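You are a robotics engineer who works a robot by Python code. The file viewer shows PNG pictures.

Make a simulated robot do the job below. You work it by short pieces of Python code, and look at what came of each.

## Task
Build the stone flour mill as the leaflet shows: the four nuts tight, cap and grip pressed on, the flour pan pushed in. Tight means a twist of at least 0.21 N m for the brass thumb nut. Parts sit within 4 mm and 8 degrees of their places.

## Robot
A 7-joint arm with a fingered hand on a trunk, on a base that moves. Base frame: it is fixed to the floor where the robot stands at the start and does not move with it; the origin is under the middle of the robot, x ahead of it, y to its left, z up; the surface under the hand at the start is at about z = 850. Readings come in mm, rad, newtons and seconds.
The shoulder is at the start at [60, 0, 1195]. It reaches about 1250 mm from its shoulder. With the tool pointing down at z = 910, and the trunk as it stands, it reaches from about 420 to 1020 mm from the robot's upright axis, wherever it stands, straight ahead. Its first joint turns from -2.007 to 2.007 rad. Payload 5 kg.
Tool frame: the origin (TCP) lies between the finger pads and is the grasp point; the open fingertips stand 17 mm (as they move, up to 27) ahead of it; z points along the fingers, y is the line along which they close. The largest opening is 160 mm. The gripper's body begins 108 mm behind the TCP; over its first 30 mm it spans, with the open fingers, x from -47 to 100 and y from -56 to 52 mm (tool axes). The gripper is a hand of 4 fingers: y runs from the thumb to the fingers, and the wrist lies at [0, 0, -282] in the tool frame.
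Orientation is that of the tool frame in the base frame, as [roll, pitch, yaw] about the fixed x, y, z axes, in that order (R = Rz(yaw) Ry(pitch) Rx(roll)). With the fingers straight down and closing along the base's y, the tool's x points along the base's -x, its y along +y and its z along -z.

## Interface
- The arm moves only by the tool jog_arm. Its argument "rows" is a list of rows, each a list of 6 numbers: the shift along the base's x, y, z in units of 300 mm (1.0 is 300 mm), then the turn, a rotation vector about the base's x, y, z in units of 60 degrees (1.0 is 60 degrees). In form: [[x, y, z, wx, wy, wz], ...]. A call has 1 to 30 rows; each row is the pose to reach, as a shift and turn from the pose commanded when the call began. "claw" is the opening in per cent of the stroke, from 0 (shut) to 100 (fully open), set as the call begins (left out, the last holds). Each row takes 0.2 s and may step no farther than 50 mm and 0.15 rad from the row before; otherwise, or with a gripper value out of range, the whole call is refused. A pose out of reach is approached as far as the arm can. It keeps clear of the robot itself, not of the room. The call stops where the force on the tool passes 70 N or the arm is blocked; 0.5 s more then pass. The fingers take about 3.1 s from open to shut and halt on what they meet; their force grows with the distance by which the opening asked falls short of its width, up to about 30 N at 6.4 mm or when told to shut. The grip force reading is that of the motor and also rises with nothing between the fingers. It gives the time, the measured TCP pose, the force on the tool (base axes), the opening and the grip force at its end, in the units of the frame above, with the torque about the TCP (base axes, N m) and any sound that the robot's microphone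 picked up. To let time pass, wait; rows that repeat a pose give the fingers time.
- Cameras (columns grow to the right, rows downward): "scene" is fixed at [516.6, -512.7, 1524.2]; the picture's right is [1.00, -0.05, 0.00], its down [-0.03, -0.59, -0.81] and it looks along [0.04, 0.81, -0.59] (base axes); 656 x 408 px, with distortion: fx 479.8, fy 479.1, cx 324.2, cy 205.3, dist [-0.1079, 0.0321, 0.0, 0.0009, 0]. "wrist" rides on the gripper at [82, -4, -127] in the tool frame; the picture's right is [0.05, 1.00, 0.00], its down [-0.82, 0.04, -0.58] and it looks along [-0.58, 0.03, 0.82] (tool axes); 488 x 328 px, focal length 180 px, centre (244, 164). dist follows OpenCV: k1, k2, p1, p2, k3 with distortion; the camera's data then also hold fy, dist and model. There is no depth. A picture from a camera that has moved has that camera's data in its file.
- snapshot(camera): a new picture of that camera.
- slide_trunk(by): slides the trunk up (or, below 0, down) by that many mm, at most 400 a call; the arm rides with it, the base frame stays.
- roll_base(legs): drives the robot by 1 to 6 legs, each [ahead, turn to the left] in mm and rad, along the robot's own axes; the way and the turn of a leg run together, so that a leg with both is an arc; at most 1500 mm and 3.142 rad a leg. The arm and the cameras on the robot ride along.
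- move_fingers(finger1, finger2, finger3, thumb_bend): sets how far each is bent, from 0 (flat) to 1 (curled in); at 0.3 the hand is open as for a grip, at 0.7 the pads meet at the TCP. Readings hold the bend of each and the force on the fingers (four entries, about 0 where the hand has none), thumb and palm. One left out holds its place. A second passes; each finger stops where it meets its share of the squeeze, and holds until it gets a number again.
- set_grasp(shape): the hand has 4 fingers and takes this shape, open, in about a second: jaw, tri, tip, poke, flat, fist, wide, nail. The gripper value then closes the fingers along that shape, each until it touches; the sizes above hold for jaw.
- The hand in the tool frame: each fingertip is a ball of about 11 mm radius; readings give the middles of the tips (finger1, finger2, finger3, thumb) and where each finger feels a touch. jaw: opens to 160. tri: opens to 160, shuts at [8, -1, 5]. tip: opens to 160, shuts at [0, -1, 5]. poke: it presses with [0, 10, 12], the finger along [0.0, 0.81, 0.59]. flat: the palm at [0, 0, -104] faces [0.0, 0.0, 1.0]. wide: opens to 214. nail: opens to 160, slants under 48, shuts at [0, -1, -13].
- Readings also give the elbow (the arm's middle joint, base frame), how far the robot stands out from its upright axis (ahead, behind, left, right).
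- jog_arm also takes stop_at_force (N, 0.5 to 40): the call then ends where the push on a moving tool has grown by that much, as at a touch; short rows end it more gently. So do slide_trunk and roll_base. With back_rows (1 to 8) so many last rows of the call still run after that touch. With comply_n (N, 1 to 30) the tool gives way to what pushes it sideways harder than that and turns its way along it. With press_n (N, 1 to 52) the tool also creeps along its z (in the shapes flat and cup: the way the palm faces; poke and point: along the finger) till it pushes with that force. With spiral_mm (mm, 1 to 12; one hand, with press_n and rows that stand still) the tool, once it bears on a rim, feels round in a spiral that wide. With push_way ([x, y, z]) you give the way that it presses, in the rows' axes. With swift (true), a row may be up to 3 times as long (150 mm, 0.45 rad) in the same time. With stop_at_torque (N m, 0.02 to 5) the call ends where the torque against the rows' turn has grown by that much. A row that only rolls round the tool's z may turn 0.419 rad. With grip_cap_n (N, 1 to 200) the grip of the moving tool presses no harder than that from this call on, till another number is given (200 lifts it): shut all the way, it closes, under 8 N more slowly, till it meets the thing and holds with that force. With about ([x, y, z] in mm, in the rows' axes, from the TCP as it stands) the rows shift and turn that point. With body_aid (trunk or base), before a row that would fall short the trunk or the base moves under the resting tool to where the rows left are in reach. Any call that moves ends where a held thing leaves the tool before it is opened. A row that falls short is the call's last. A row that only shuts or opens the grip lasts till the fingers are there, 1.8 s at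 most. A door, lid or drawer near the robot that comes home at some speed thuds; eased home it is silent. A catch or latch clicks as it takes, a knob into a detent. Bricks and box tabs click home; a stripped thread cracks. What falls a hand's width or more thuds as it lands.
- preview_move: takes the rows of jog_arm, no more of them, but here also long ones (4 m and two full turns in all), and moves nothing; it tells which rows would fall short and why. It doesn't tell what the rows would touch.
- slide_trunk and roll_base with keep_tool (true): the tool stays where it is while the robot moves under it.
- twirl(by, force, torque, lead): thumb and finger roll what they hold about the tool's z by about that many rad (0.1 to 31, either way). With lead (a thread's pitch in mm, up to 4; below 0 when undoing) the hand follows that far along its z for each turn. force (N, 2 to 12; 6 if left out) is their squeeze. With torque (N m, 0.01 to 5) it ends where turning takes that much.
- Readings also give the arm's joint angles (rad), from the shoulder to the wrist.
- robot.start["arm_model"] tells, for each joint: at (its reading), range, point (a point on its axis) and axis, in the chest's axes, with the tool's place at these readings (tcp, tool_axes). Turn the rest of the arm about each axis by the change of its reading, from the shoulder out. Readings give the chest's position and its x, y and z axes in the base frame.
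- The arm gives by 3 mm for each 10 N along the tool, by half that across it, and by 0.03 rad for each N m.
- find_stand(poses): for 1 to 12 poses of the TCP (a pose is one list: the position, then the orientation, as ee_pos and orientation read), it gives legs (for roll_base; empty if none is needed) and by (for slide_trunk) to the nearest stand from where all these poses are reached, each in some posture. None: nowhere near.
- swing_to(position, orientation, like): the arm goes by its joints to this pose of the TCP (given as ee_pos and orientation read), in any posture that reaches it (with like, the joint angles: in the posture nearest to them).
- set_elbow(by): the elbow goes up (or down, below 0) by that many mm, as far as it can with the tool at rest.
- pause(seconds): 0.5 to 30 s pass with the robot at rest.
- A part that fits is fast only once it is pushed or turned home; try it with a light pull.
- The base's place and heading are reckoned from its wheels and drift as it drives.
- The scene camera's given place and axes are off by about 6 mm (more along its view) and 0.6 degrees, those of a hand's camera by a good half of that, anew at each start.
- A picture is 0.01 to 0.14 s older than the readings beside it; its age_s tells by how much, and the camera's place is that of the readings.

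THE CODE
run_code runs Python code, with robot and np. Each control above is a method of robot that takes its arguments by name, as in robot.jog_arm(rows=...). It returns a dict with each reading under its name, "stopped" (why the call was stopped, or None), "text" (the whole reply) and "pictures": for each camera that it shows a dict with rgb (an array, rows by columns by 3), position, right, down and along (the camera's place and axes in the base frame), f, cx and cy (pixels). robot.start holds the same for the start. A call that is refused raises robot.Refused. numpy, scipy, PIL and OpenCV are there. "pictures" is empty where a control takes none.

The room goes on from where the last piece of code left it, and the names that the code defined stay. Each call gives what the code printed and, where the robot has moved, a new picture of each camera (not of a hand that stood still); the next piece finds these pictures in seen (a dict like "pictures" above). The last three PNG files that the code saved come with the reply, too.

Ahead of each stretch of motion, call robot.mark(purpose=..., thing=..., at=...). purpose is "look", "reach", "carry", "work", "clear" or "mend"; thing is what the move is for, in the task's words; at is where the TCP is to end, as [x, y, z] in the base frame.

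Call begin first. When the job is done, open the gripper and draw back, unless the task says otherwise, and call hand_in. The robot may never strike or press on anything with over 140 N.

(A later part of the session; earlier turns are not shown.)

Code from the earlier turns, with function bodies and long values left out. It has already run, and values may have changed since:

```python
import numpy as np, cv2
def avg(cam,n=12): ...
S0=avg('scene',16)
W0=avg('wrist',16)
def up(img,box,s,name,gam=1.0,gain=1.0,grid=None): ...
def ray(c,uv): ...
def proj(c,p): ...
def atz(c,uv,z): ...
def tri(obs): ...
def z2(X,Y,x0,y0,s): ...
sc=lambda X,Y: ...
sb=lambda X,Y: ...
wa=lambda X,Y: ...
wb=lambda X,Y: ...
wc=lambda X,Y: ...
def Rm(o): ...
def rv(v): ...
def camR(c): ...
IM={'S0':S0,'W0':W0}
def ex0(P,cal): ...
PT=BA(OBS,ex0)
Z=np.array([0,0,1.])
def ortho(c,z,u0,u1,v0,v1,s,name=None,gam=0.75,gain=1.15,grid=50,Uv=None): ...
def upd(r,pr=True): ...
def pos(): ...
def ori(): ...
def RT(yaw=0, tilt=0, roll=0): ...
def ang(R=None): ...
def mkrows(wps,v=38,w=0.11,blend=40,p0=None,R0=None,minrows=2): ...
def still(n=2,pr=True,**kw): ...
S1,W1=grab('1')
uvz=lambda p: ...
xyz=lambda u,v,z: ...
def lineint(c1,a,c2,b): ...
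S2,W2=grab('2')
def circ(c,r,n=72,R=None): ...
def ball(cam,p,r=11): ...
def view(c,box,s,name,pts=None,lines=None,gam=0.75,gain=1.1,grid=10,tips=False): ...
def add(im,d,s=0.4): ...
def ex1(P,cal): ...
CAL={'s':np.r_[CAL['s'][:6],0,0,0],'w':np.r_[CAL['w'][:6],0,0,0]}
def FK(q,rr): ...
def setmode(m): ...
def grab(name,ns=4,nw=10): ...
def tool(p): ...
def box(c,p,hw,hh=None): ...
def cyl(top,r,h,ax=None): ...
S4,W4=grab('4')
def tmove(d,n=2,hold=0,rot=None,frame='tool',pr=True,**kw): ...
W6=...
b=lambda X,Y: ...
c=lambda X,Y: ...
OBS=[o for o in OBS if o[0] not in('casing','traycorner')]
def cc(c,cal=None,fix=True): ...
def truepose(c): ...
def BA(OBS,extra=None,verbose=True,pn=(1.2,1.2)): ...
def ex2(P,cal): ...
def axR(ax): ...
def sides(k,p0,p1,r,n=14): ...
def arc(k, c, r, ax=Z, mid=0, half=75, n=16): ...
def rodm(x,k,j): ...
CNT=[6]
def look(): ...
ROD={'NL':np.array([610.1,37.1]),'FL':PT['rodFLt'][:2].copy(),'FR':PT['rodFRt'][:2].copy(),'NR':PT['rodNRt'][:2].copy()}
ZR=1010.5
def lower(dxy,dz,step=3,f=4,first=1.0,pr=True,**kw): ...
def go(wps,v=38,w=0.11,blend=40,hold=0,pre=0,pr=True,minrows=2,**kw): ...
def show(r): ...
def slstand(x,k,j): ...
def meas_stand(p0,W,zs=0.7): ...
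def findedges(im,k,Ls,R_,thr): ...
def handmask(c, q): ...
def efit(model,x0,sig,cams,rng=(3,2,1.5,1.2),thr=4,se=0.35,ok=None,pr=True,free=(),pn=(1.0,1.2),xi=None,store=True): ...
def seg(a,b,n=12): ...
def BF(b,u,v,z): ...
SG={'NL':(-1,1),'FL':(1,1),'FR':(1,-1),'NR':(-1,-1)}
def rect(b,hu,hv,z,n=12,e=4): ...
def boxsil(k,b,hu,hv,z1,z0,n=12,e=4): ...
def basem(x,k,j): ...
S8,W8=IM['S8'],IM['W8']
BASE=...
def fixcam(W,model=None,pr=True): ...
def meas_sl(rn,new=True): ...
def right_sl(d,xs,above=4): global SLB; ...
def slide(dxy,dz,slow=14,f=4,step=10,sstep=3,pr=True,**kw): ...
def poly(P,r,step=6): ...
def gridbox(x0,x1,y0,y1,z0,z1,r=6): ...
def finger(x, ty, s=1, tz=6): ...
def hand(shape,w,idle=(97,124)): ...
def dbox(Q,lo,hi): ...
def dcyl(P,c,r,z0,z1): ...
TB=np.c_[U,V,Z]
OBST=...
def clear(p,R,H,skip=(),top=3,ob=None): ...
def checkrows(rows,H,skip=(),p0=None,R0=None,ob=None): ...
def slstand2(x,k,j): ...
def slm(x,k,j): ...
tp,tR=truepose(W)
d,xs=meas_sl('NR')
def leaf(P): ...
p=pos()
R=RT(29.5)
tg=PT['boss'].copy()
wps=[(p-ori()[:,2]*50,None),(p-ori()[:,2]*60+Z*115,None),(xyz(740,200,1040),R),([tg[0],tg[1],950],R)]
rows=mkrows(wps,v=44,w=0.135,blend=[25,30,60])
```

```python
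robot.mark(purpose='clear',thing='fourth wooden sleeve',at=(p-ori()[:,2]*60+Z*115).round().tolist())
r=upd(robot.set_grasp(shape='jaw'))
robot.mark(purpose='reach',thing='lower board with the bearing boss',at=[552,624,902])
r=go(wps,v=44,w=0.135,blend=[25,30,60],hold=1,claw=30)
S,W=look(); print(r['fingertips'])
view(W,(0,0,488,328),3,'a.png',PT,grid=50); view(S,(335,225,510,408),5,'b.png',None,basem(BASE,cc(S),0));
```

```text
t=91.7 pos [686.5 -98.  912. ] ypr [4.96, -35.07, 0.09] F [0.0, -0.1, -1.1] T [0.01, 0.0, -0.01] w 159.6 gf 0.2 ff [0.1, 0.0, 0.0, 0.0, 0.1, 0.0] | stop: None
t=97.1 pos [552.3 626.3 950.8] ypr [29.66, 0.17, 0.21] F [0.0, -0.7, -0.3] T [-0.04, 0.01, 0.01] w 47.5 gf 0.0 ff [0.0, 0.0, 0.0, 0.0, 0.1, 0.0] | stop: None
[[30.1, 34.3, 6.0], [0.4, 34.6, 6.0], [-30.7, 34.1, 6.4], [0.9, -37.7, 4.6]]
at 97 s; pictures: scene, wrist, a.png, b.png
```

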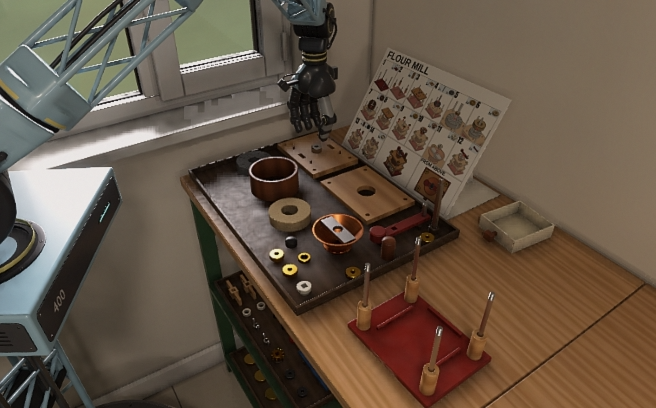

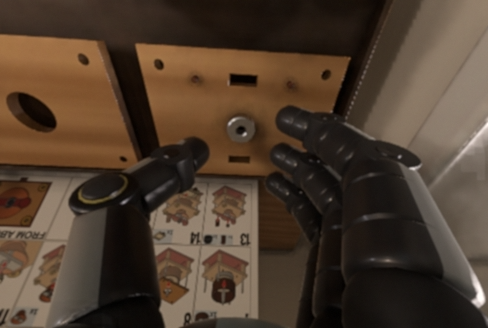

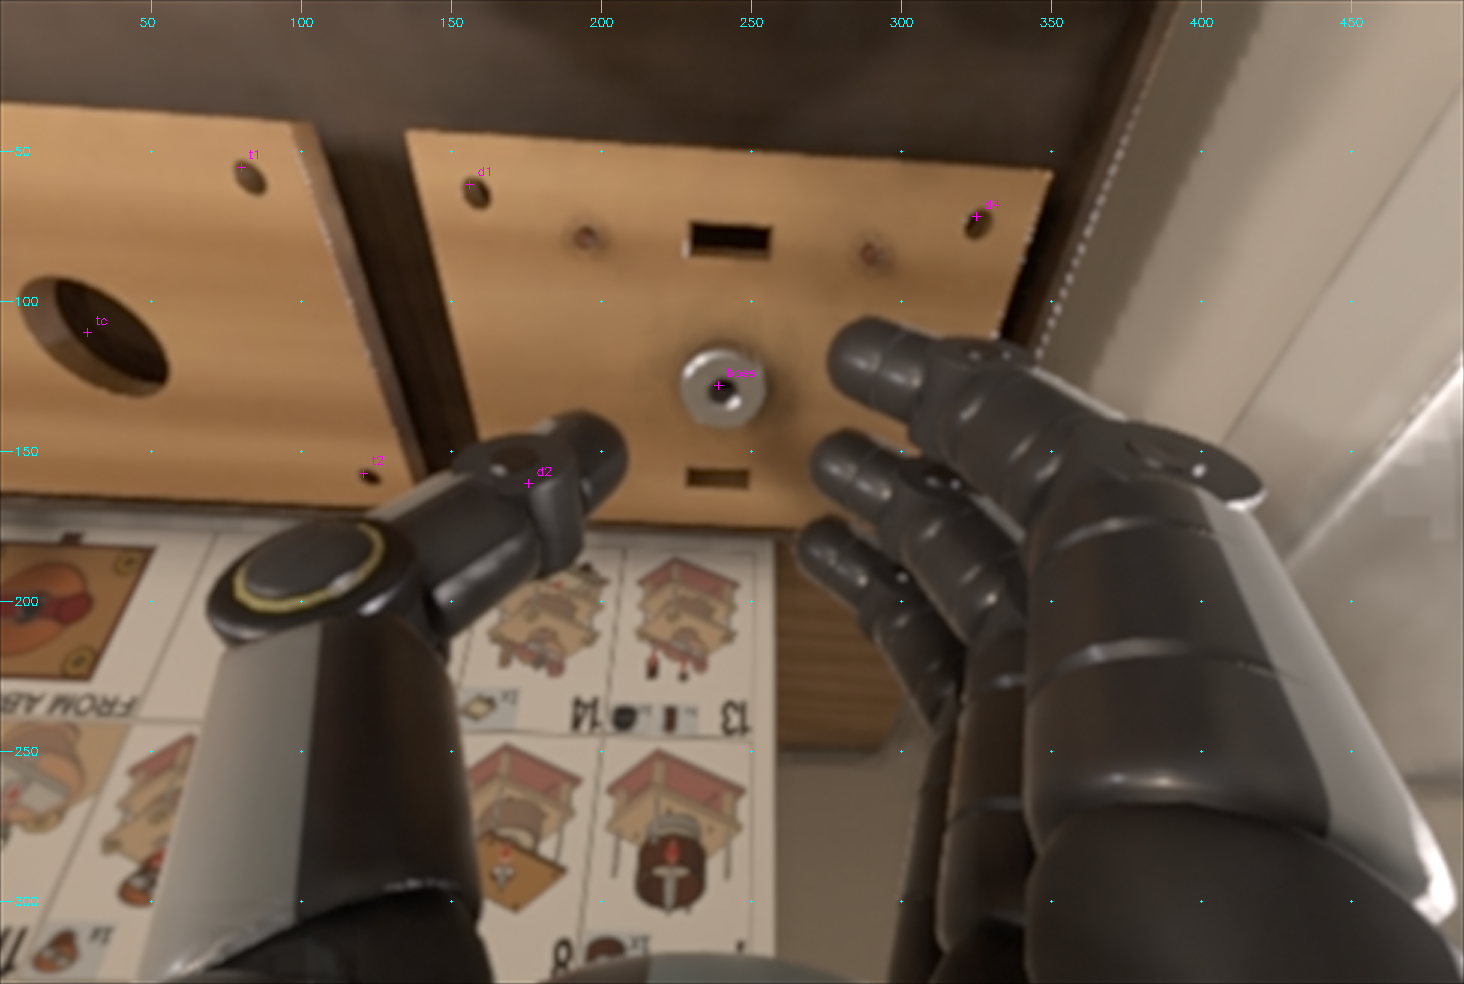

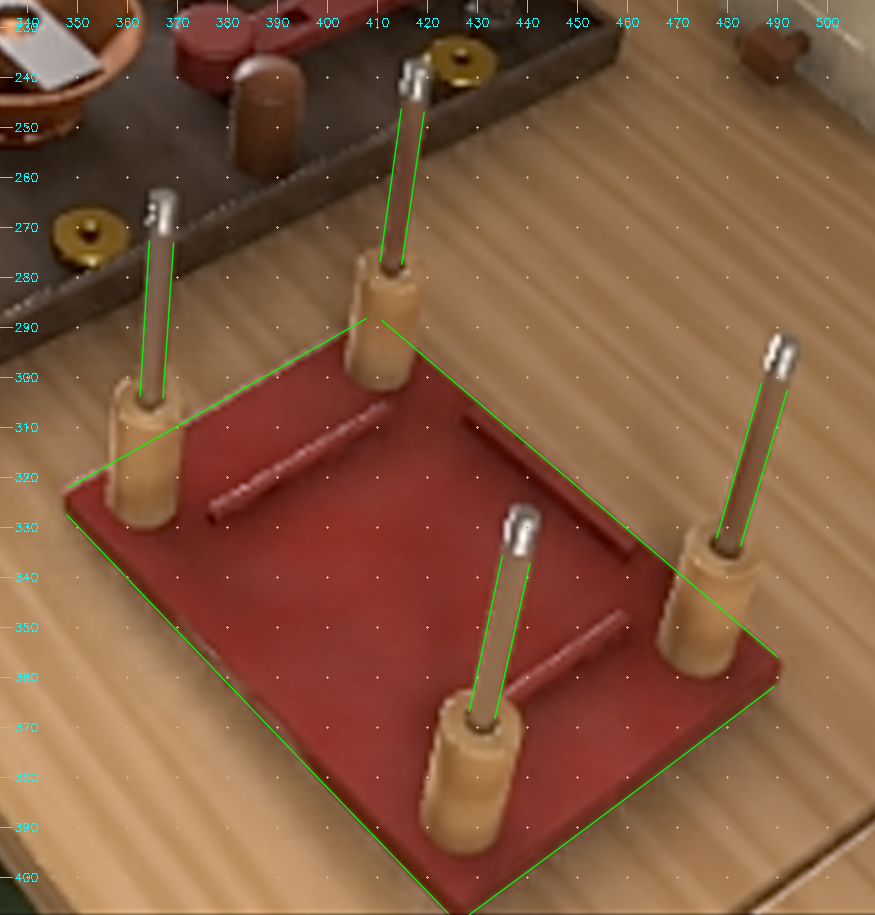

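```python
WD=W; nm='W%d'%CNT[0]; print(nm)
f3=lambda X,Y:z2(X,Y,0,0,3)
add(nm,{'t1':f3(250,178),'t2':f3(370,478),'d1':f3(476,193),'d4':f3(977,224),'boss':f3(723,390)},0.5)
old={k:v.copy() for k,v in CAL.items()}
PT.update(BA(OBS,ex2,['sl1','boss','d1','d2','d4','t1','t2','rodNRt','rodFLt','rodFRt']))
cams=[S0,W0,W6,IM['W7'],W8,IM['W11']]
BASE=efit(basem,BASE,[3,3,2,2,2,0.3,4,4,2,3],cams,free=(3,4,5),ok=lambda q,j:handmask(cams[j],q))
def platem(x,k,j,holes=True):
    # x: cx,cy,yaw,ztop,hu,hv,thick,holeR
    L=boxsil(k,x,x[4],x[5],x[3],x[3]-x[6],16)
    if holes and 'dist' not in k: L+=[circ(BF(x,su*54.7,sv*78,x[3]),x[7],12) for su,sv in SG.values()]
    return L
def topm(x,k,j): return rect(x,x[4],x[5],x[3],16)+[circ(BF(x,su*54.7,sv*78,x[3]),x[7],12) for su,sv in SG.values()]
cams=[S0,W1,W2,WD]; W1['fix']=W0['fix']
okh=lambda q,j:handmask(cams[j],q) if 'dist' not in cams[j] else np.ones(len(q),bool)
DECK=efit(topm,[553,624,29.5,884,72,97,14,4.5],[3,3,2,2,3,3,3,0.5],cams,ok=okh)
TOP=efit(topm,[663,429,29.5,882,72,97,14,4.5],[3,3,2,2,3,3,3,0.5],cams,ok=okh)
def bossm(x,k,j): return [arc(k,x[:3],x[3],Z,180,100,20),arc(k,[x[0],x[1],DECK[3]],x[3],Z,0,70)]+sides(k,[x[0],x[1],DECK[3]+1],x[:3],x[3],5)
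BOSS=efit(bossm,[*DECK[:2],900,13],[1,1,3,1],[S0,W2,WD,W4])
L=topm(DECK,None,0)+topm(TOP,None,0)+cyl(BOSS[:3],BOSS[3],BOSS[2]-DECK[3])+rect(DECK,DECK[4],DECK[5],DECK[3]-14)+rect(TOP,TOP[4],TOP[5],TOP[3]-12)
view(WD,(60,20,380,190),4.5,'a.png',None,L); view(S0,(265,120,425,230),8,'b.png',None,L); view(W4,(140,220,330,320),7,'c.png',None,L);
```

```text
W22
cal s [-0.05 -0.79 -1.37  4.17 -2.69  6.95  4.8   0.21  0.22] [2.15 2.03 5.63 2.77 2.92 2.29 5.79 0.98 0.99]
cal w [ 1.91 -1.31  8.   -2.47 -0.36 -3.09 -0.87 -0.79 -0.67] [0.85 0.74 1.69 2.88 2.28 1.99 4.42 0.56 0.7 ] cost 29.828535056084725 275
W0 true-read [1.31 0.72 0.81] cam-read [ 0.47  0.72 -0.18] [-0.39 -0.22  0.24]
W2 true-read [ 0.51  1.01 -0.51] cam-read [ 2.36  1.07 -1.13] [-0.38 -0.26  0.34]
W22 true-read [-0.74 -0.93  0.11] cam-read [-0.98 -0.44 -0.93] [ 0.15 -0.18  0.32]
W4 true-read [-0.28 -0.4   0.09] cam-read [ 0.91 -1.48 -2.68] [ 0.33  0.19 -0.3 ]
W6 true-read [-0.06  0.54  0.32] cam-read [ 0.54 -1.06 -0.05] [-0.    0.57 -0.77]
boss [552.88 625.19 898.83] [1.09 1.49 1.43] [('S0', [-0.1, 0.1]), ('W0', [0.1, 0.2]), ('W2', [0.2, 0.0]), ('W4', [0.2, -0.2]), ('W22', [-0.2, 0.1])]
d1 [544.09 530.66 883.97] [0.91 1.26 1.3 ] [('S0', [0.0, -0.0]), ('W0', [0.1, 0.1]), ('W2', [-0.1, -0.2]), ('W4', [0.1, -0.0]), ('W22', [0.0, -0.0])]
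d2 [639.65 584.86 883.97] [1.27 1.6  1.32] [('S0', [0.1, -0.1]), ('W0', [0.0, -0.2]), ('W2', [-0.1, -0.0]), ('W4', [0.1, 0.0])]
d4 [467.5  666.11 883.94] [1.04 1.58 1.32] [('S0', [-0.5, 0.2]), ('W0', [-0.1, 0.2]), ('W2', [-0.1, 0.1]), ('W22', [0.1, 0.0])]
rodFLt [ 702.47   94.   1010.36] [0.99 1.22 1.26] [('S0', [-0.1, 0.5]), ('W0', [0.2, -0.2]), ('W6', [0.0, 0.2])]
rodFRt [ 784.89  -37.97 1010.25] [1.29 1.44 1.29] [('S0', [-0.1, -0.2]), ('W0', [-0.0, 0.1]), ('W6', [-0.1, 0.1])]
rodNRt [ 692.55  -95.4  1010.33] [1.14 1.41 1.28] [('W6', [0.1, 0.3]), ('S0', [0.2, 0.1])]
sl1 [406.08 297.75 912.26] [0.7  1.04 1.17] [('S0', [-0.1, 0.0]), ('W0', [0.1, -0.1]), ('W2', [-0.1, -0.2]), ('W4', [-0.0, 0.1])]
t1 [577.66 471.03 881.85] [0.89 1.2  1.24] [('S0', [0.1, -0.2]), ('W0', [0.0, 0.1]), ('W2', [-0.0, 0.1]), ('W4', [-0.1, -0.1]), ('W22', [0.1, -0.2])]
t2 [673.71 525.13 881.86] [1.17 1.35 1.26] [('S0', [0.1, 0.0]), ('W0', [0.2, 0.0]), ('W2', [-0.1, -0.1]), ('W4', [0.1, 0.0]), ('W22', [-0.1, -0.0])]
fit [698.47  -0.73  31.79  54.75  78.06   3.82  74.89 100.29 863.59   8.1 ] sd [0.09 0.11 0.05 0.1  0.09 0.04 0.18 0.18 0.36 0.71] n 581 mad 0.19 [[-0.1, 0.04, 0.07], [-0.46, 0.84, -0.71], [-0.81, 0.75, 0.28]]
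fit [553.35 625.64  29.53 883.74  70.15  95.73  14.     4.16] sd [0.1  0.11 0.06 0.14 0.13 0.14 3.   0.09] n 360 mad 0.18 []
fit [663.77 429.96  29.44 881.92  70.18  95.76  14.     4.21] sd [0.15 0.13 0.08 0.14 0.15 0.17 3.   0.11] n 351 mad 0.2 []
fit [553.71 625.93 897.    14.21] sd [0.16 0.17 0.32 0.12] n 159 mad 0.26 []
at 97 s; pictures: a.png, b.png, c.png
```

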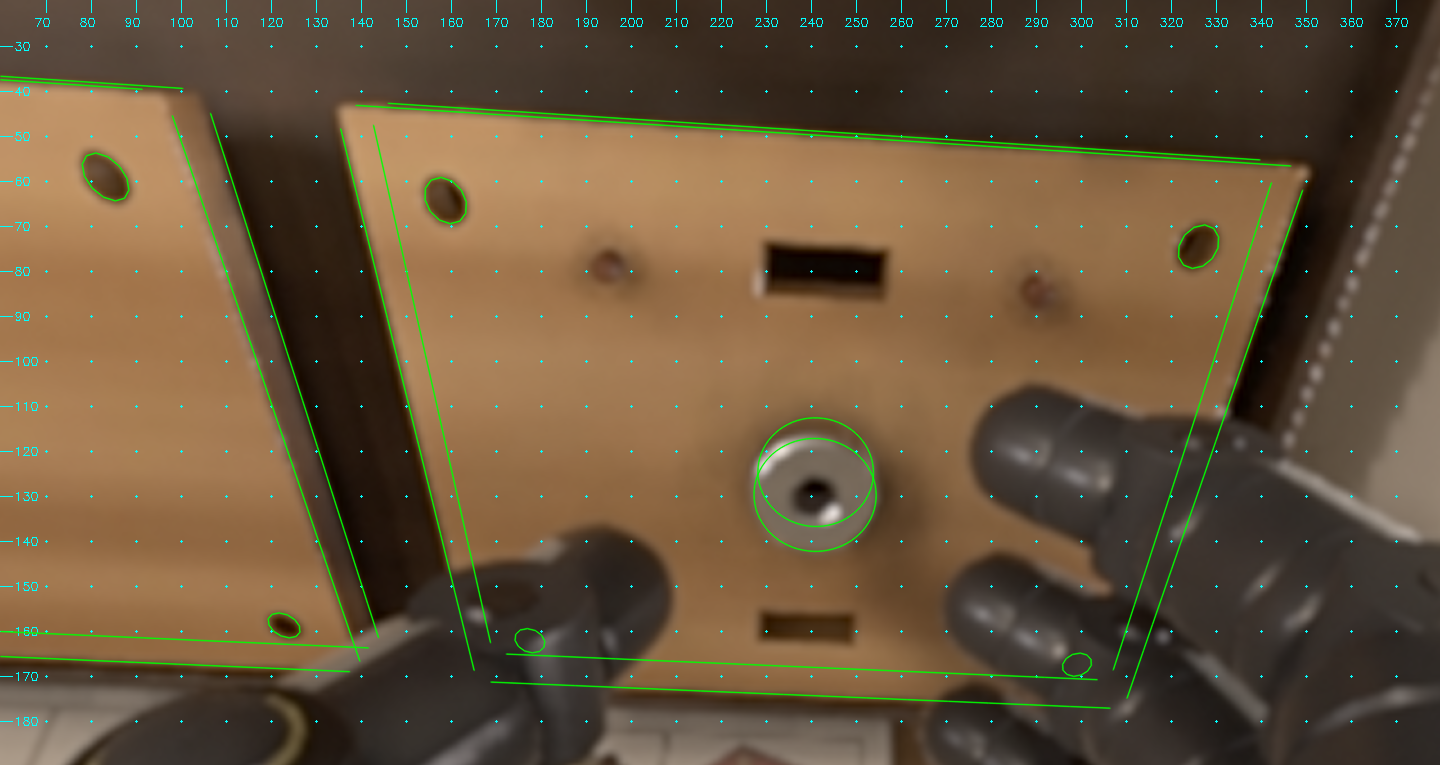

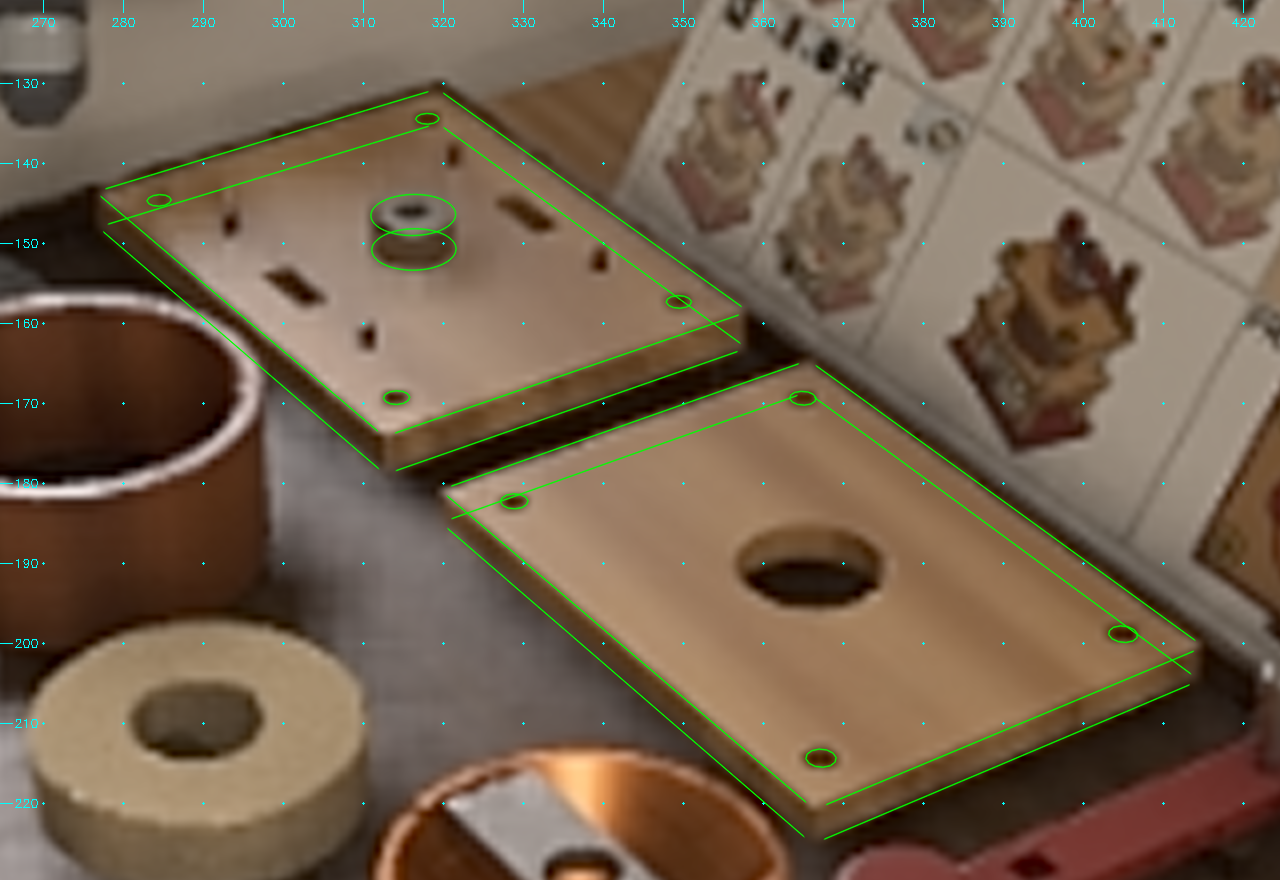

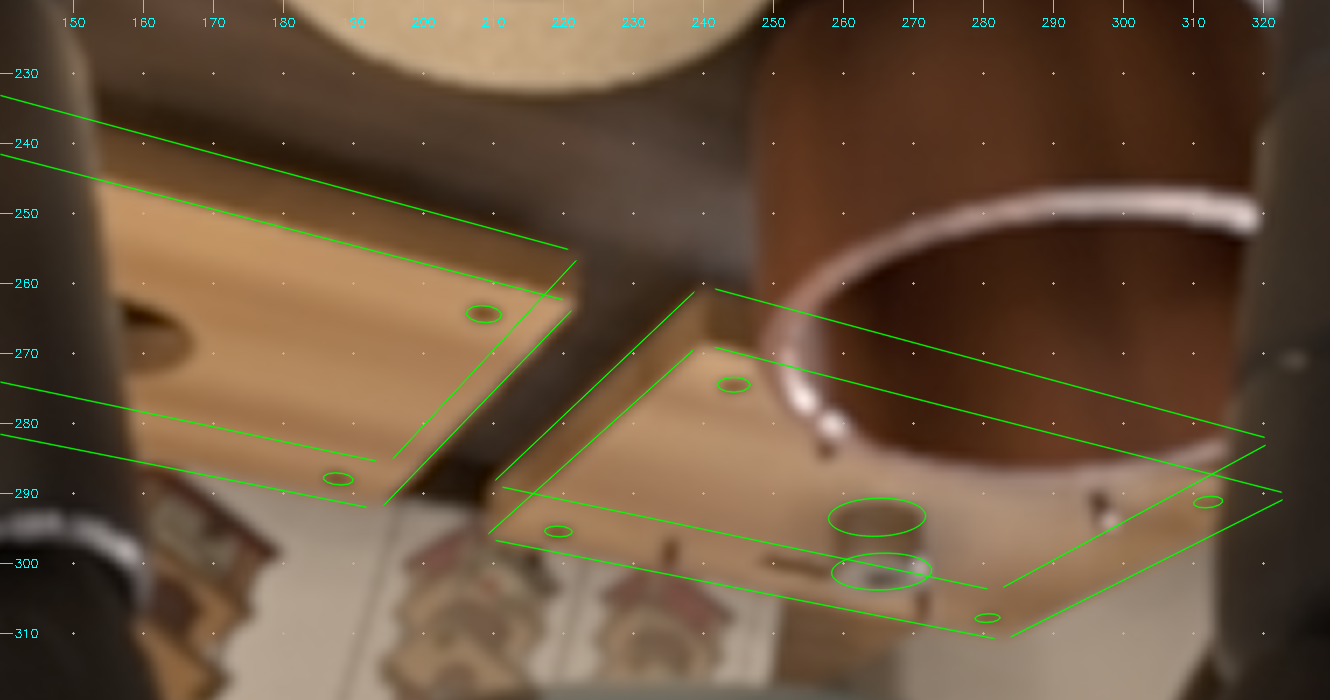

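```python
for n,(su,sv) in SG.items(): ROD[n]=BF(BASE,su*BASE[3],sv*BASE[4],0)[:2]
tp,tR=truepose(WD)
R=RT(29.5,0,-2); tg=np.array([553.4,625.7,896])-R@[0,-1.0,5.2]+(pos()-tp)
print(tg,clear(tg,R,hand('jaw',48)))
r=go([(tg+Z*7,R)],v=20)
r=slide([0,0],12,slow=12,f=2,sstep=1.5)
S,W=look(); print(r['fingertips'])
xd=efit(lambda x,k,j:topm(np.r_[x,DECK[4:]],k,j),DECK[:4],[2,2,1,1.5],[W],ok=lambda q,j:handmask(W,q)); print(tool(np.r_[xd[:2],xd[3]]))
view(W,(100,40,380,220),5,'a.png',None,topm(np.r_[xd,DECK[4:]],None,0)+cyl([*xd[:2],xd[3]+15],14,15),tips=True);
```

```text
[553.74 627.35 901.12] [(23.3, 'tray', [0, -37, 4]), (25.2, 'sill', [-30, 58, -54]), (30.3, 'table', [0, -37, 4])]
t=98.7 pos [554.  626.9 906.3] ypr [29.48, -0.17, 1.81] F [-0.1, -0.1, -0.8] T [-0.01, -0.03, -0.01] w 47.5 gf 0.1 ff [0.1, 0.0, 0.0, 0.0, 0.1, 0.1] | stop: None
t=100.3 pos [553.8 626.4 900.7] ypr [29.66, -0.23, 1.58] F [0.1, 0.1, 1.7] T [-0.01, -0.01, 0.03] w 47.5 gf 0.0 ff [0.0, 0.1, 0.0, 0.0, 1.2, 0.0] | stop: stopped in row 6: the force on the tool changed by as much as was asked; the commanded pose now lies on the row's line, as far along as the tool got
    {'touch': [None, None, None, [3.5, -41.2, 18.7]]}
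[[30.1, 34.3, 6.0], [0.4, 34.6, 6.0], [-30.7, 34.1, 6.4], [0.9, -37.7, 4.6]]
fit [552.45 626.48  29.57 881.82] sd [0.09 0.1  0.07 0.14] n 70 mad 0.17 []
[ 1.21  0.22 18.89]
at 100 s; pictures: scene, wrist, a.png
```

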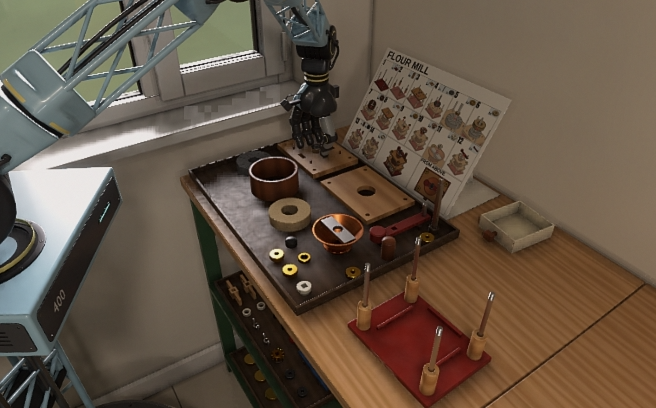

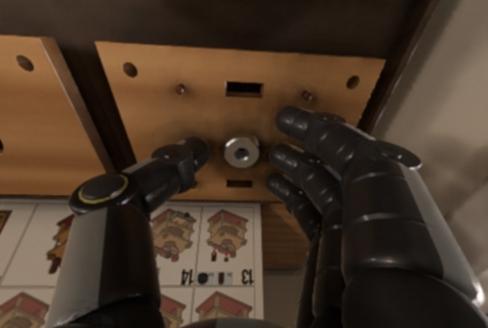

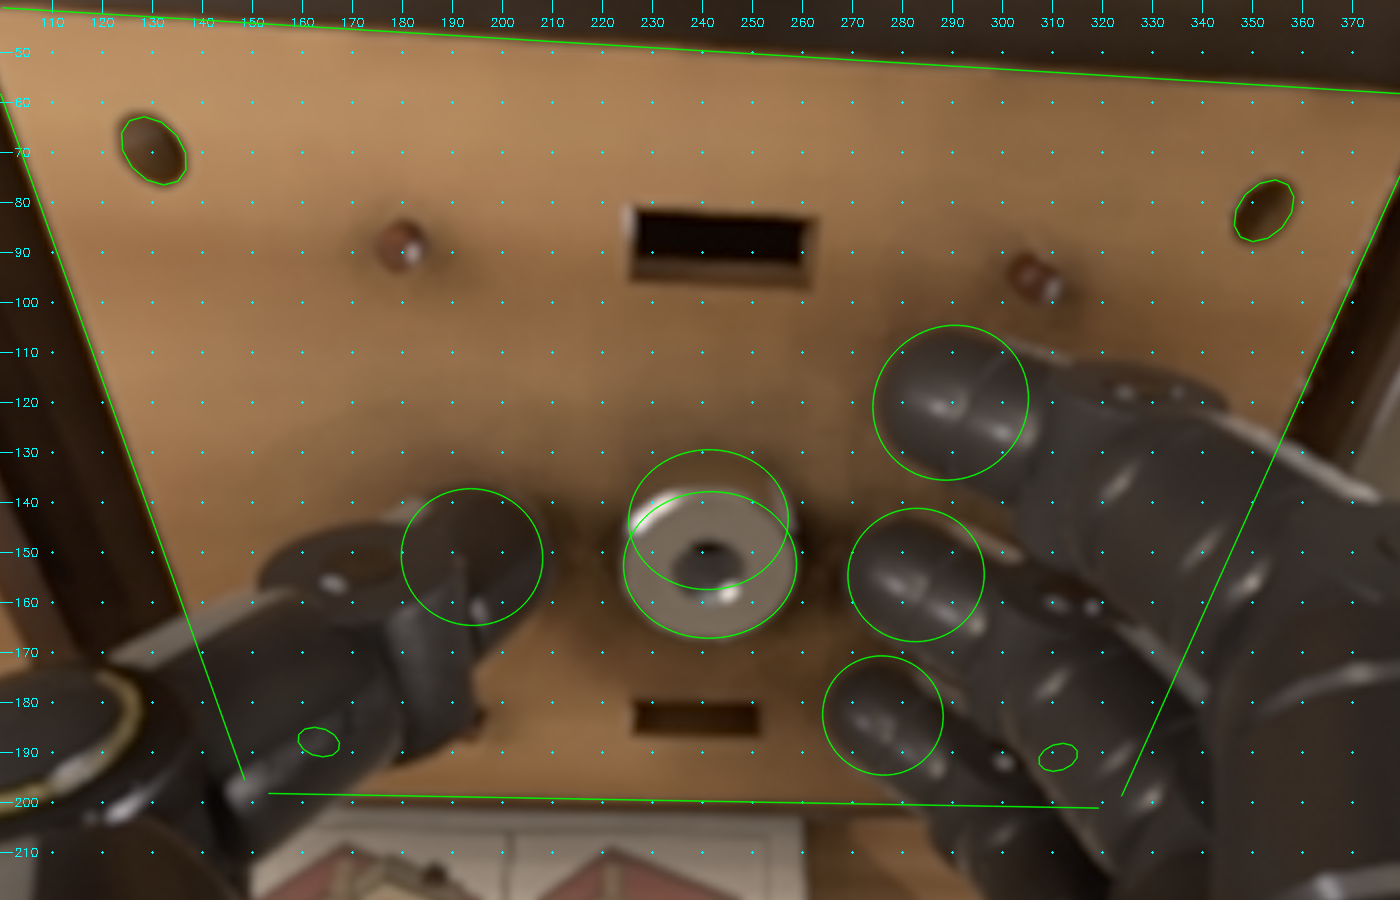

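```python
r=tmove([1.2,1.3,-0.3],n=1,hold=7,claw=0,grip_cap_n=25)
S,W=look(); print(r['fingertips'])
def deckm6(x,k=None,j=0,dims=None,sil=False):
    # x: centre of top face (3), yaw, tilt about u, tilt about v (deg)
    hu,hv,th,hr=dims or (70.15,95.7,14,4.2)
    R=rv([0,0,np.radians(x[3])])@rv(np.radians([x[4],x[5],0])); c=np.array(x[:3])
    b=[0,0,0]; kk=None
    L=rect(b,hu,hv,0,16)+[circ(BF(b,su*54.85,sv*78,0),hr,12) for su,sv in SG.values()]
    if sil and k is not None:
        d=R.T@(k['position']-c); vis=[d[0]<-hu-20,d[1]>hv+20,d[0]>hu+20,d[1]<-hv-20]; B=rect(b,hu,hv,-th,16)
        L+=[B[i] for i in range(4) if vis[i]]
    return [l@R.T+c for l in L]
xd=efit(deckm6,[*xd[:2],xd[3],xd[2],0,0],[2,2,1.5,1,0.3,0.3],[W],ok=lambda q,j:handmask(W,q)); print(tool(xd[:3]))
view(W,(100,40,380,220),5,'a.png',None,deckm6(xd)+cyl([*xd[:2],xd[2]+15],14,15),tips=True);
```

```text
t=102.4 pos [553.3 626.  902.3] ypr [29.6, -0.17, 1.7] F [-0.05, -0.13, 1.34] T [-0.05, 0.03, 0.01] w 16.0 gf 16.9 ff [0.0, 0.1, 0.1, 0.0, 1.8, 0.0] | stop: None
    {'touch': [None, None, None, [1.7, -23.5, 14.3]]}
[[29.7, 8.9, 6.6], [0.2, 25.2, 7.0], [-29.4, 9.8, 5.5], [-0.6, -25.8, 4.2]]
fit [553.38 626.06 883.63  29.57  -0.02  -0.03] sd [0.13 0.19 0.15 0.07 0.22 0.15] n 71 mad 0.19 []
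[-0.04 -0.54 18.66]
at 102 s; pictures: scene, wrist, a.png
```

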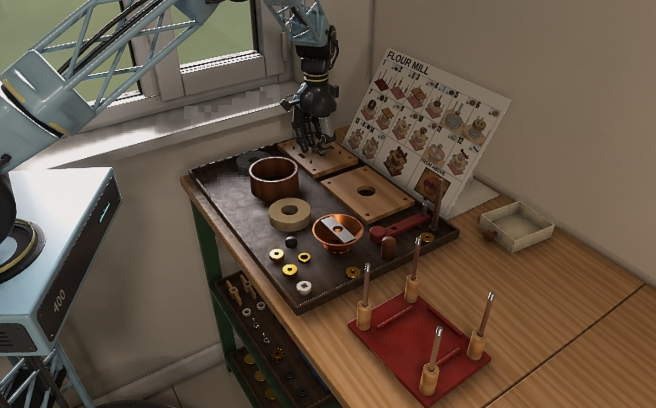

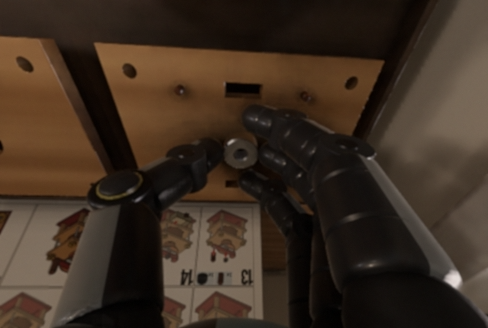

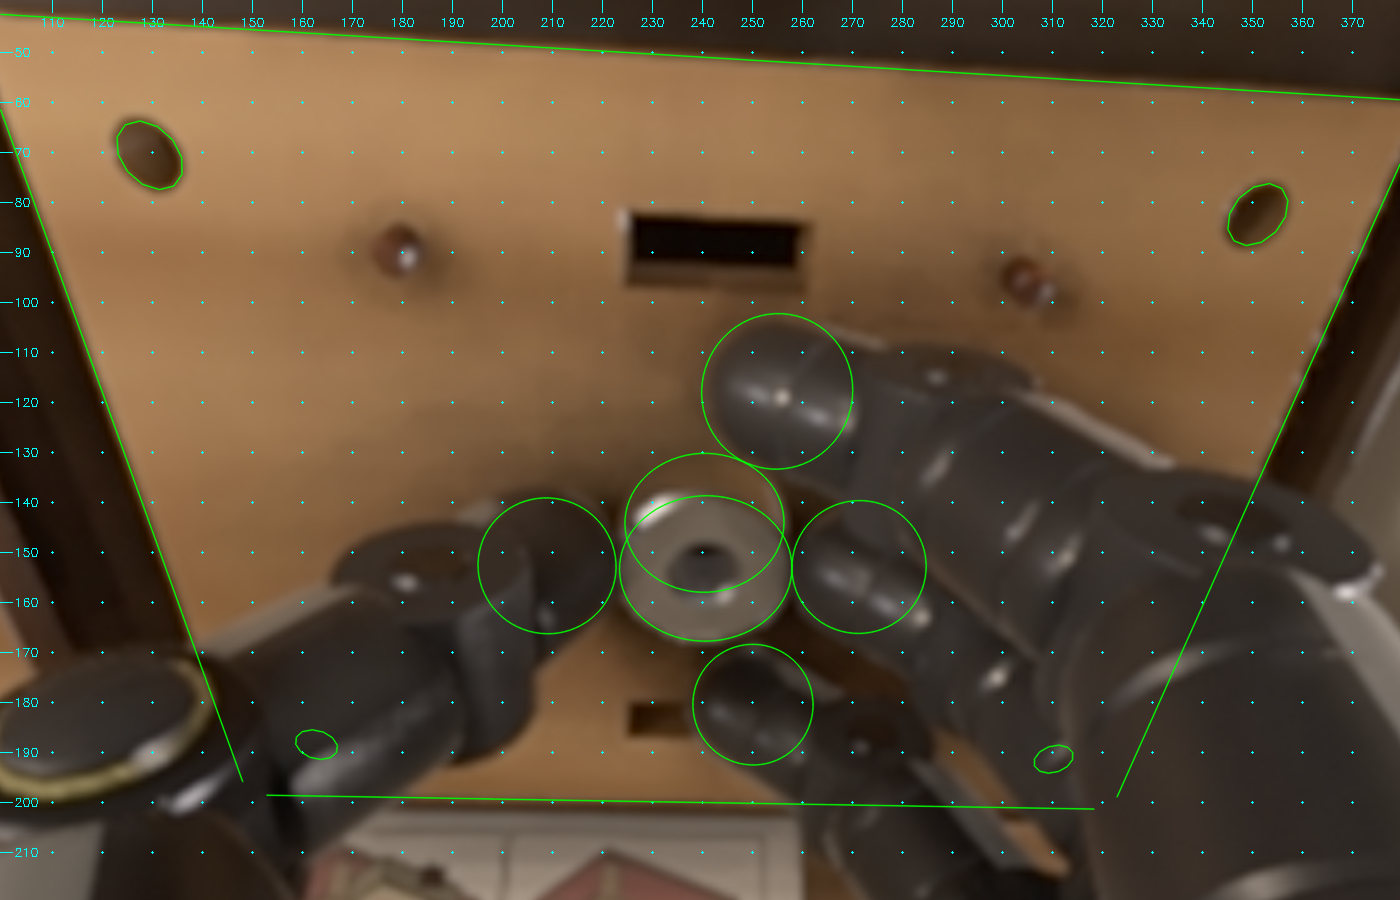

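```python
r=still(4); print(r['fingertips'],r['bend'])
```

```text
t=103.3 pos [553.5 625.8 902.7] ypr [29.48, -0.23, 1.81] F [0.76, -1.25, 0.88] T [0.0, -0.02, -0.03] w 12.3 gf 24.5 ff [0.1, 13.6, 0.0, 0.1, 14.0, 0.1] | stop: None
    {'touch': [None, [-1.2, 19.8, 6.5], None, [-1.0, -9.0, 5.5]]}
[[30.1, -1.8, 1.7], [-0.2, 28.0, 6.7], [-29.5, -2.1, 1.4], [0.1, -17.0, 1.4]] [0.75, 0.61, 0.75, 0.66]
at 103 s; pictures: scene, wrist
```

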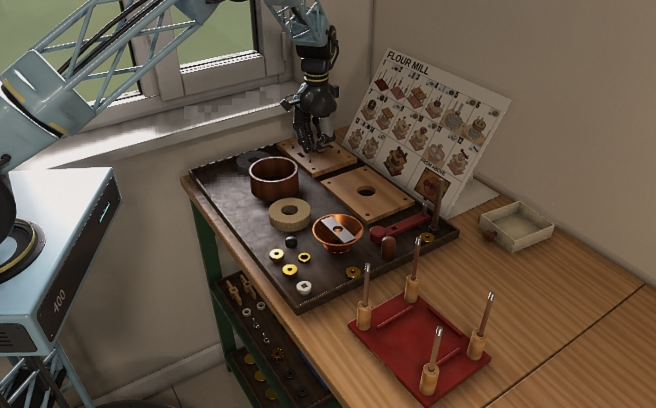

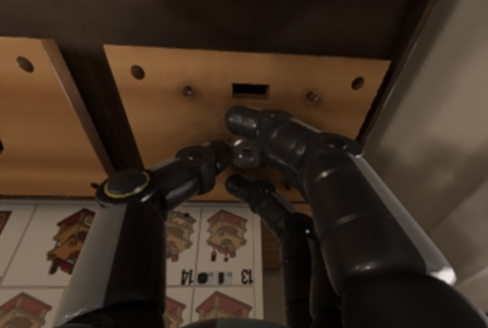

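```python
S,W=look()
xd2=efit(deckm6,xd+[-3,5,0,0,0,0],[3,3,2,1,2,2],[W],rng=(5,4,3,2,1.5),ok=lambda q,j:handmask(W,q)); print(tool(xd2[:3]))
view(W,(100,40,400,220),4.8,'a.png',None,deckm6(xd2)+cyl([*xd2[:2],xd2[2]+15],14,15),tips=True);view(S,(265,110,375,190),10,'b.png',None,deckm6(xd2));
```

```text
fit [551.26 630.47 885.17  29.83   0.41  -1.79] sd [0.16 0.25 0.17 0.07 0.32 0.17] n 71 mad 0.26 []
[-0.28  4.61 17.69]
at 103 s; pictures: a.png, b.png
```

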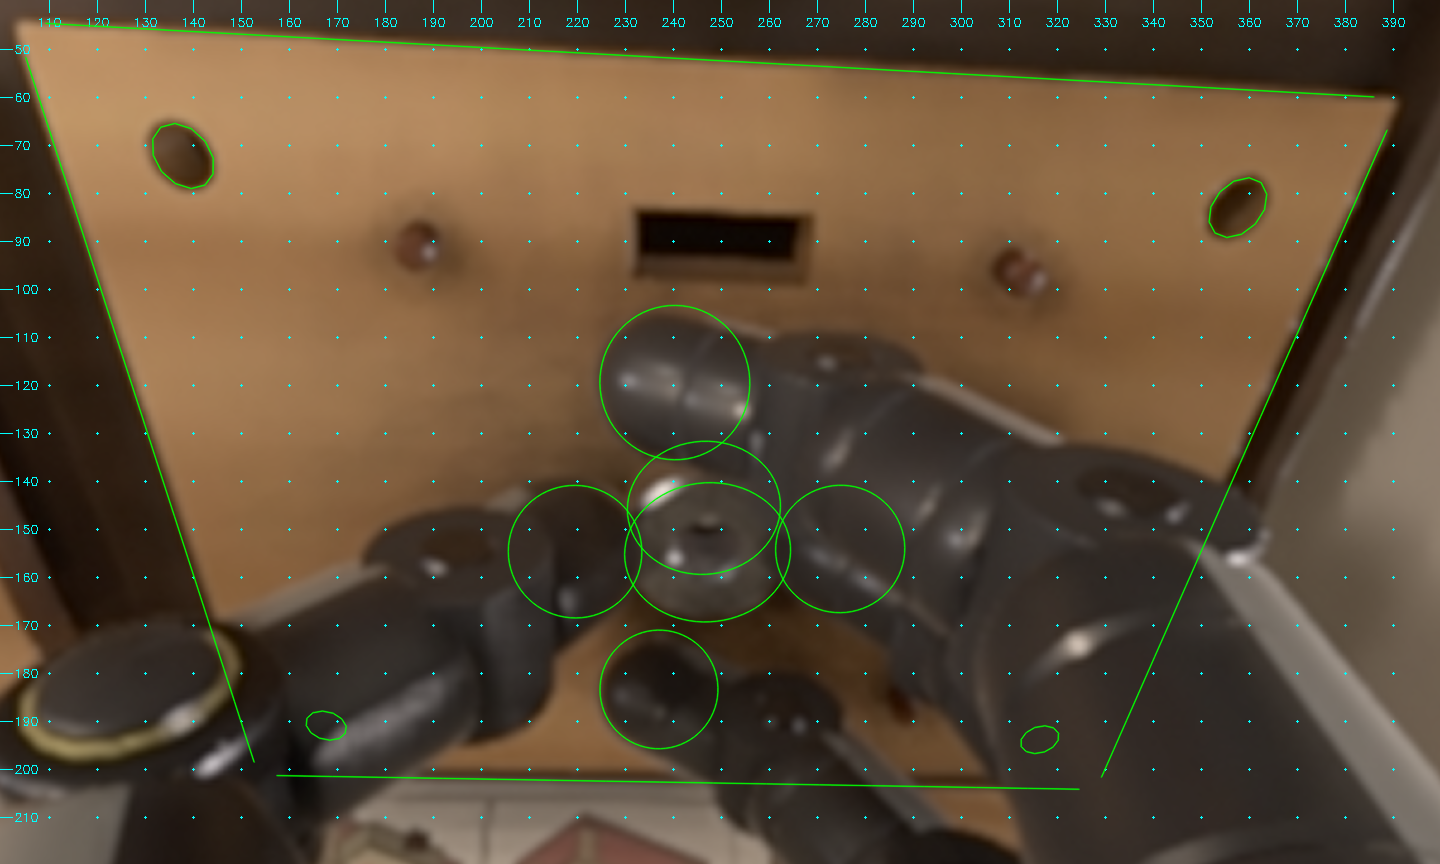

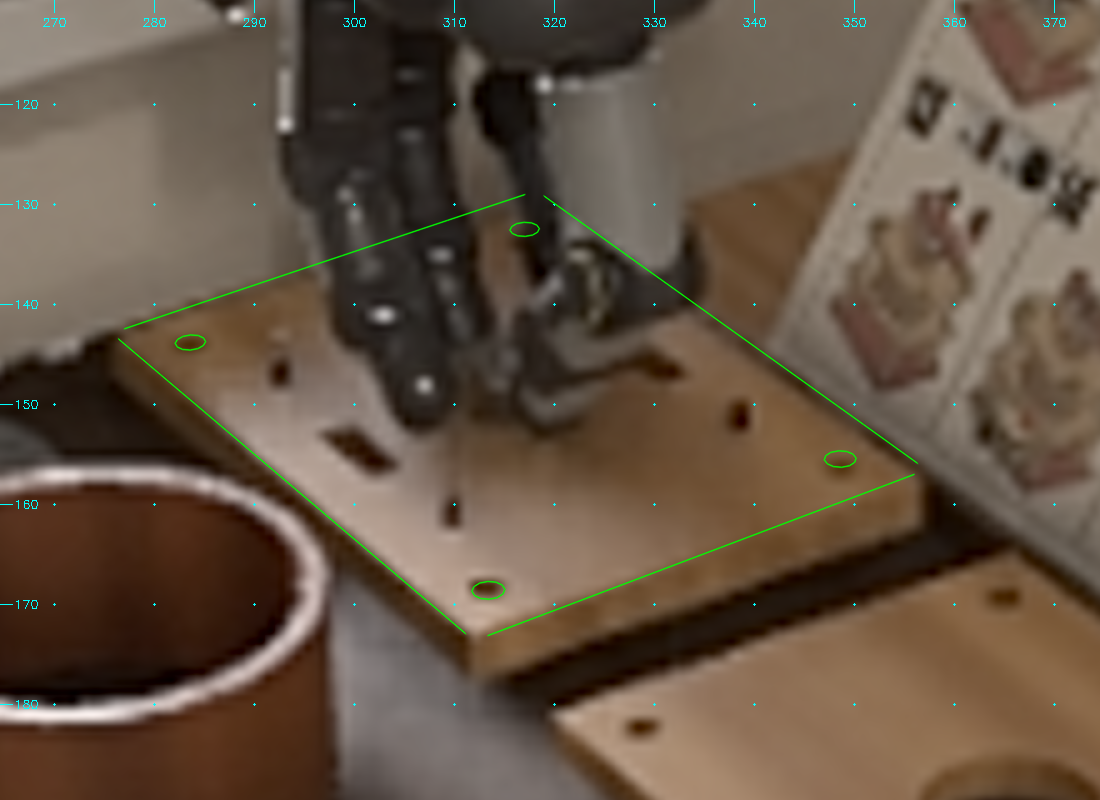

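```python
robot.mark(purpose='carry',thing='lower board with the bearing boss',at=[698,-1,946])
r=tmove([0,0,12],n=3,hold=2,frame='base')
S,W=look(); print(r['fingertips'])
xd3=efit(deckm6,xd2+[0,0,12,0,0,0],[3,3,3,1,3,3],[W,S],rng=(6,4,3,2,1.5),ok=lambda q,j:handmask([W,S][j],q)); print(tool(xd3[:3]))
view(W,(100,40,400,220),4.8,'a.png',None,deckm6(xd3),tips=True);view(S,(265,110,375,190),10,'b.png',None,deckm6(xd3));
```

```text
t=104.8 pos [553.4 626.5 913.6] ypr [29.54, -0.17, 1.75] F [-0.67, -0.02, 0.1] T [0.0, 0.0, 0.01] w 0.7 gf 24.9 ff [0.1, 0.0, 0.0, 0.1, 0.0, 0.0] | stop: stopped in row 5: the held thing left the tool; the commanded pose is now the measured one
[[30.2, -4.5, 1.2], [0.5, 14.0, 4.7], [-29.9, -4.9, 0.4], [0.2, -3.2, -1.5]]
fit [552.93 626.52 890.63  29.9    4.61  -0.33] sd [0.13 0.18 0.2  0.09 0.2  0.22] n 131 mad 0.28 []
[ 0.46 -0.45 22.97]
at 105 s; pictures: scene, wrist, a.png, b.png
```

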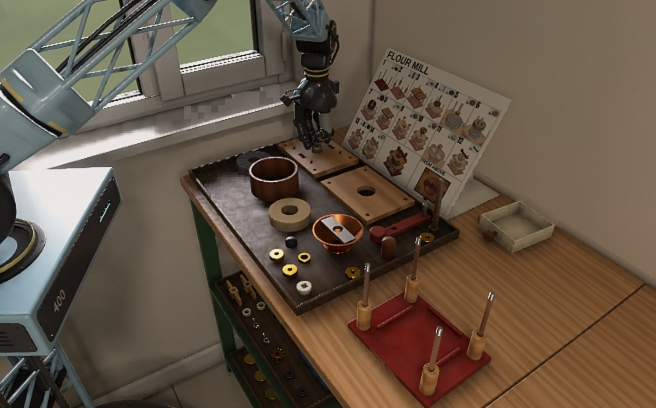

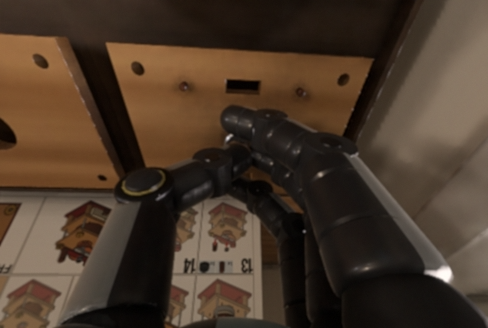

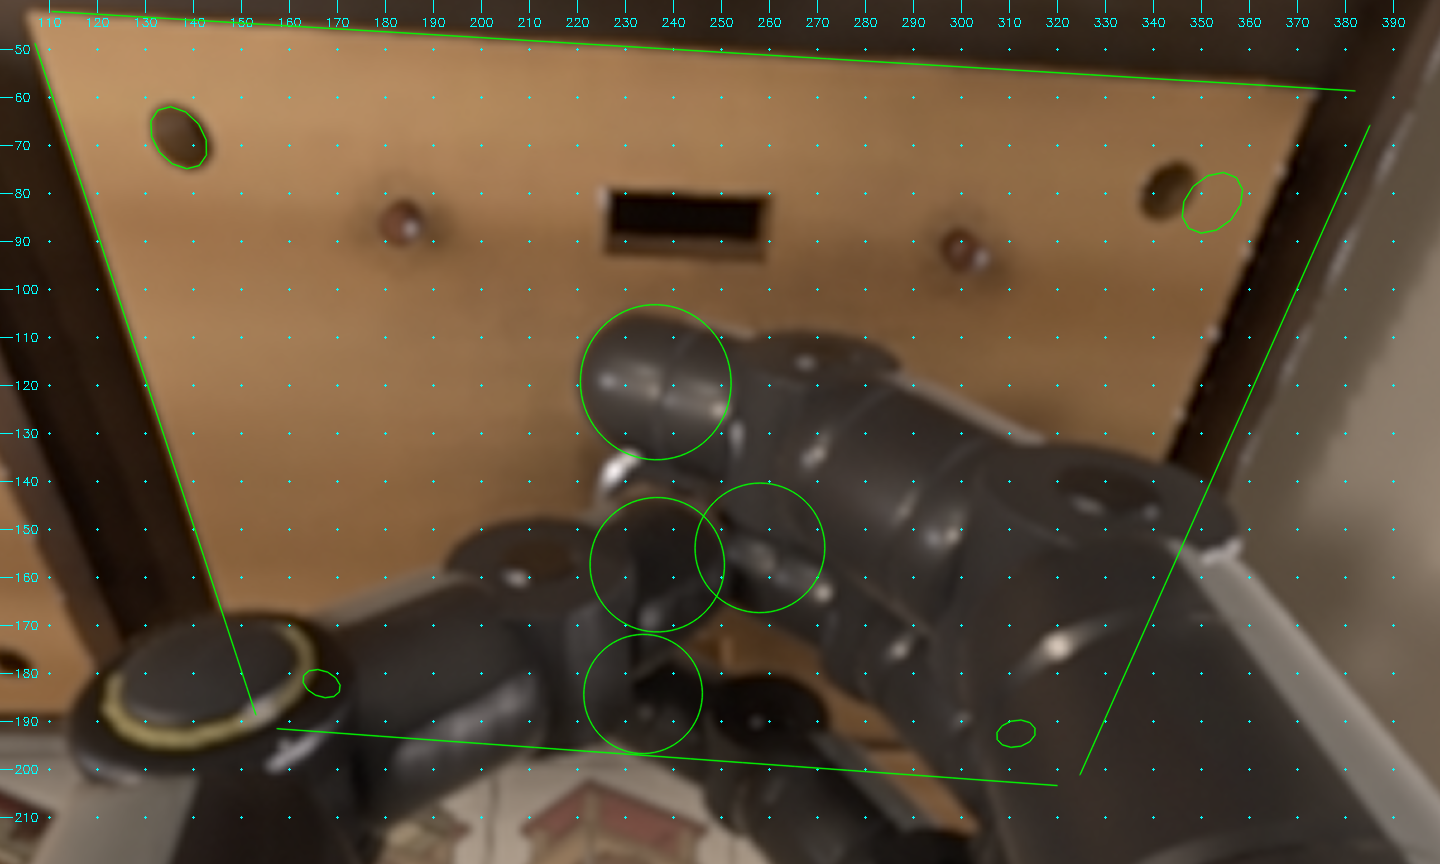

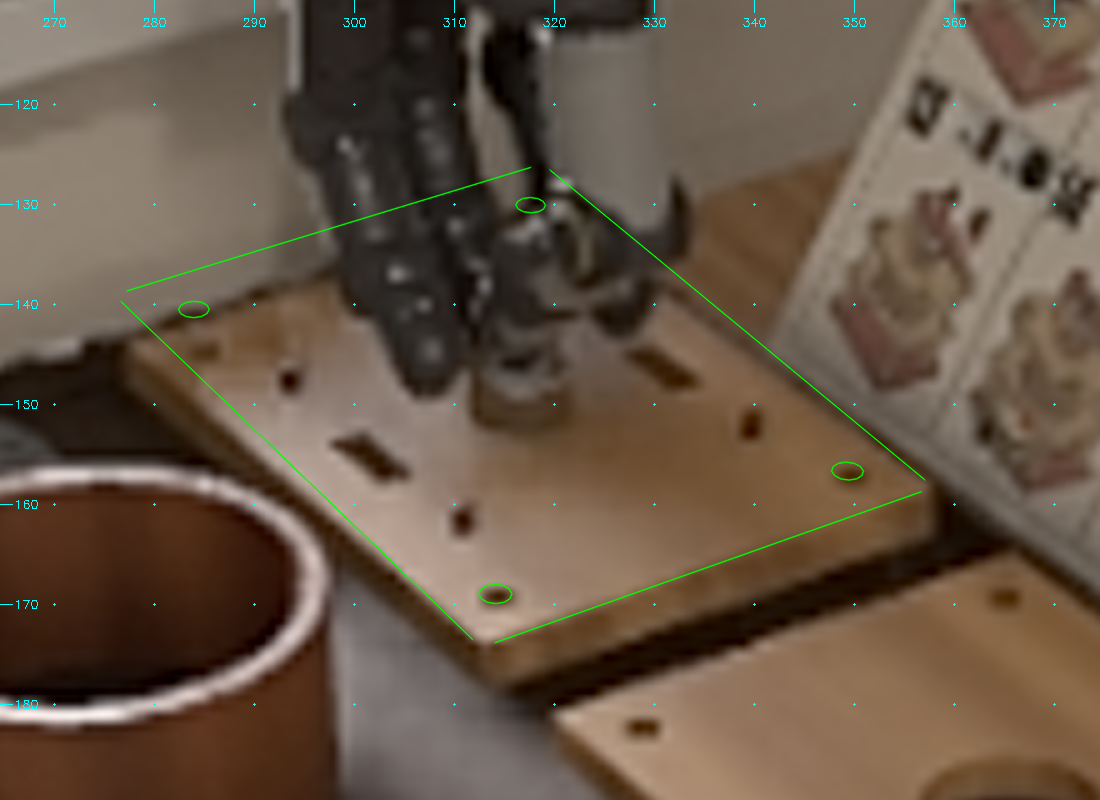

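```python
xd4=efit(deckm6,[553.4,625.7,883.7,29.6,0,0],[3,3,1.5,1,1,1],[W,S],rng=(4,3,2,1.5),ok=lambda q,j:handmask([W,S][j],q)); print(tool(xd4[:3]),uvz(xd4[:3]))
def tb(u,v,z): return xyz(u,v,z)
L=[seg(tb(u,-180,z),tb(u,380,z)) for u,z in((872,873),(866,873),(464,873),(470,873))]+[seg(tb(464,v,873),tb(872,v,873)) for v in (-180,-174,374,380)]
view(S0,(400,185,480,260),14,'a.png',None,L,gam=0.55); view(IM['W11'],(290,40,420,160),10,'b.png',None,L,gam=0.55); view(WD,(20,140,300,200),5,'c.png',None,L,gam=0.55);
```

```text
fit [553.45 626.72 883.17  29.69   0.17  -0.27] sd [0.1  0.15 0.22 0.07 0.18 0.23] n 159 mad 0.25 []
[-0.06 -0.76 30.43] [790.31 272.94 883.17]
at 105 s; pictures: a.png, b.png, c.png
```

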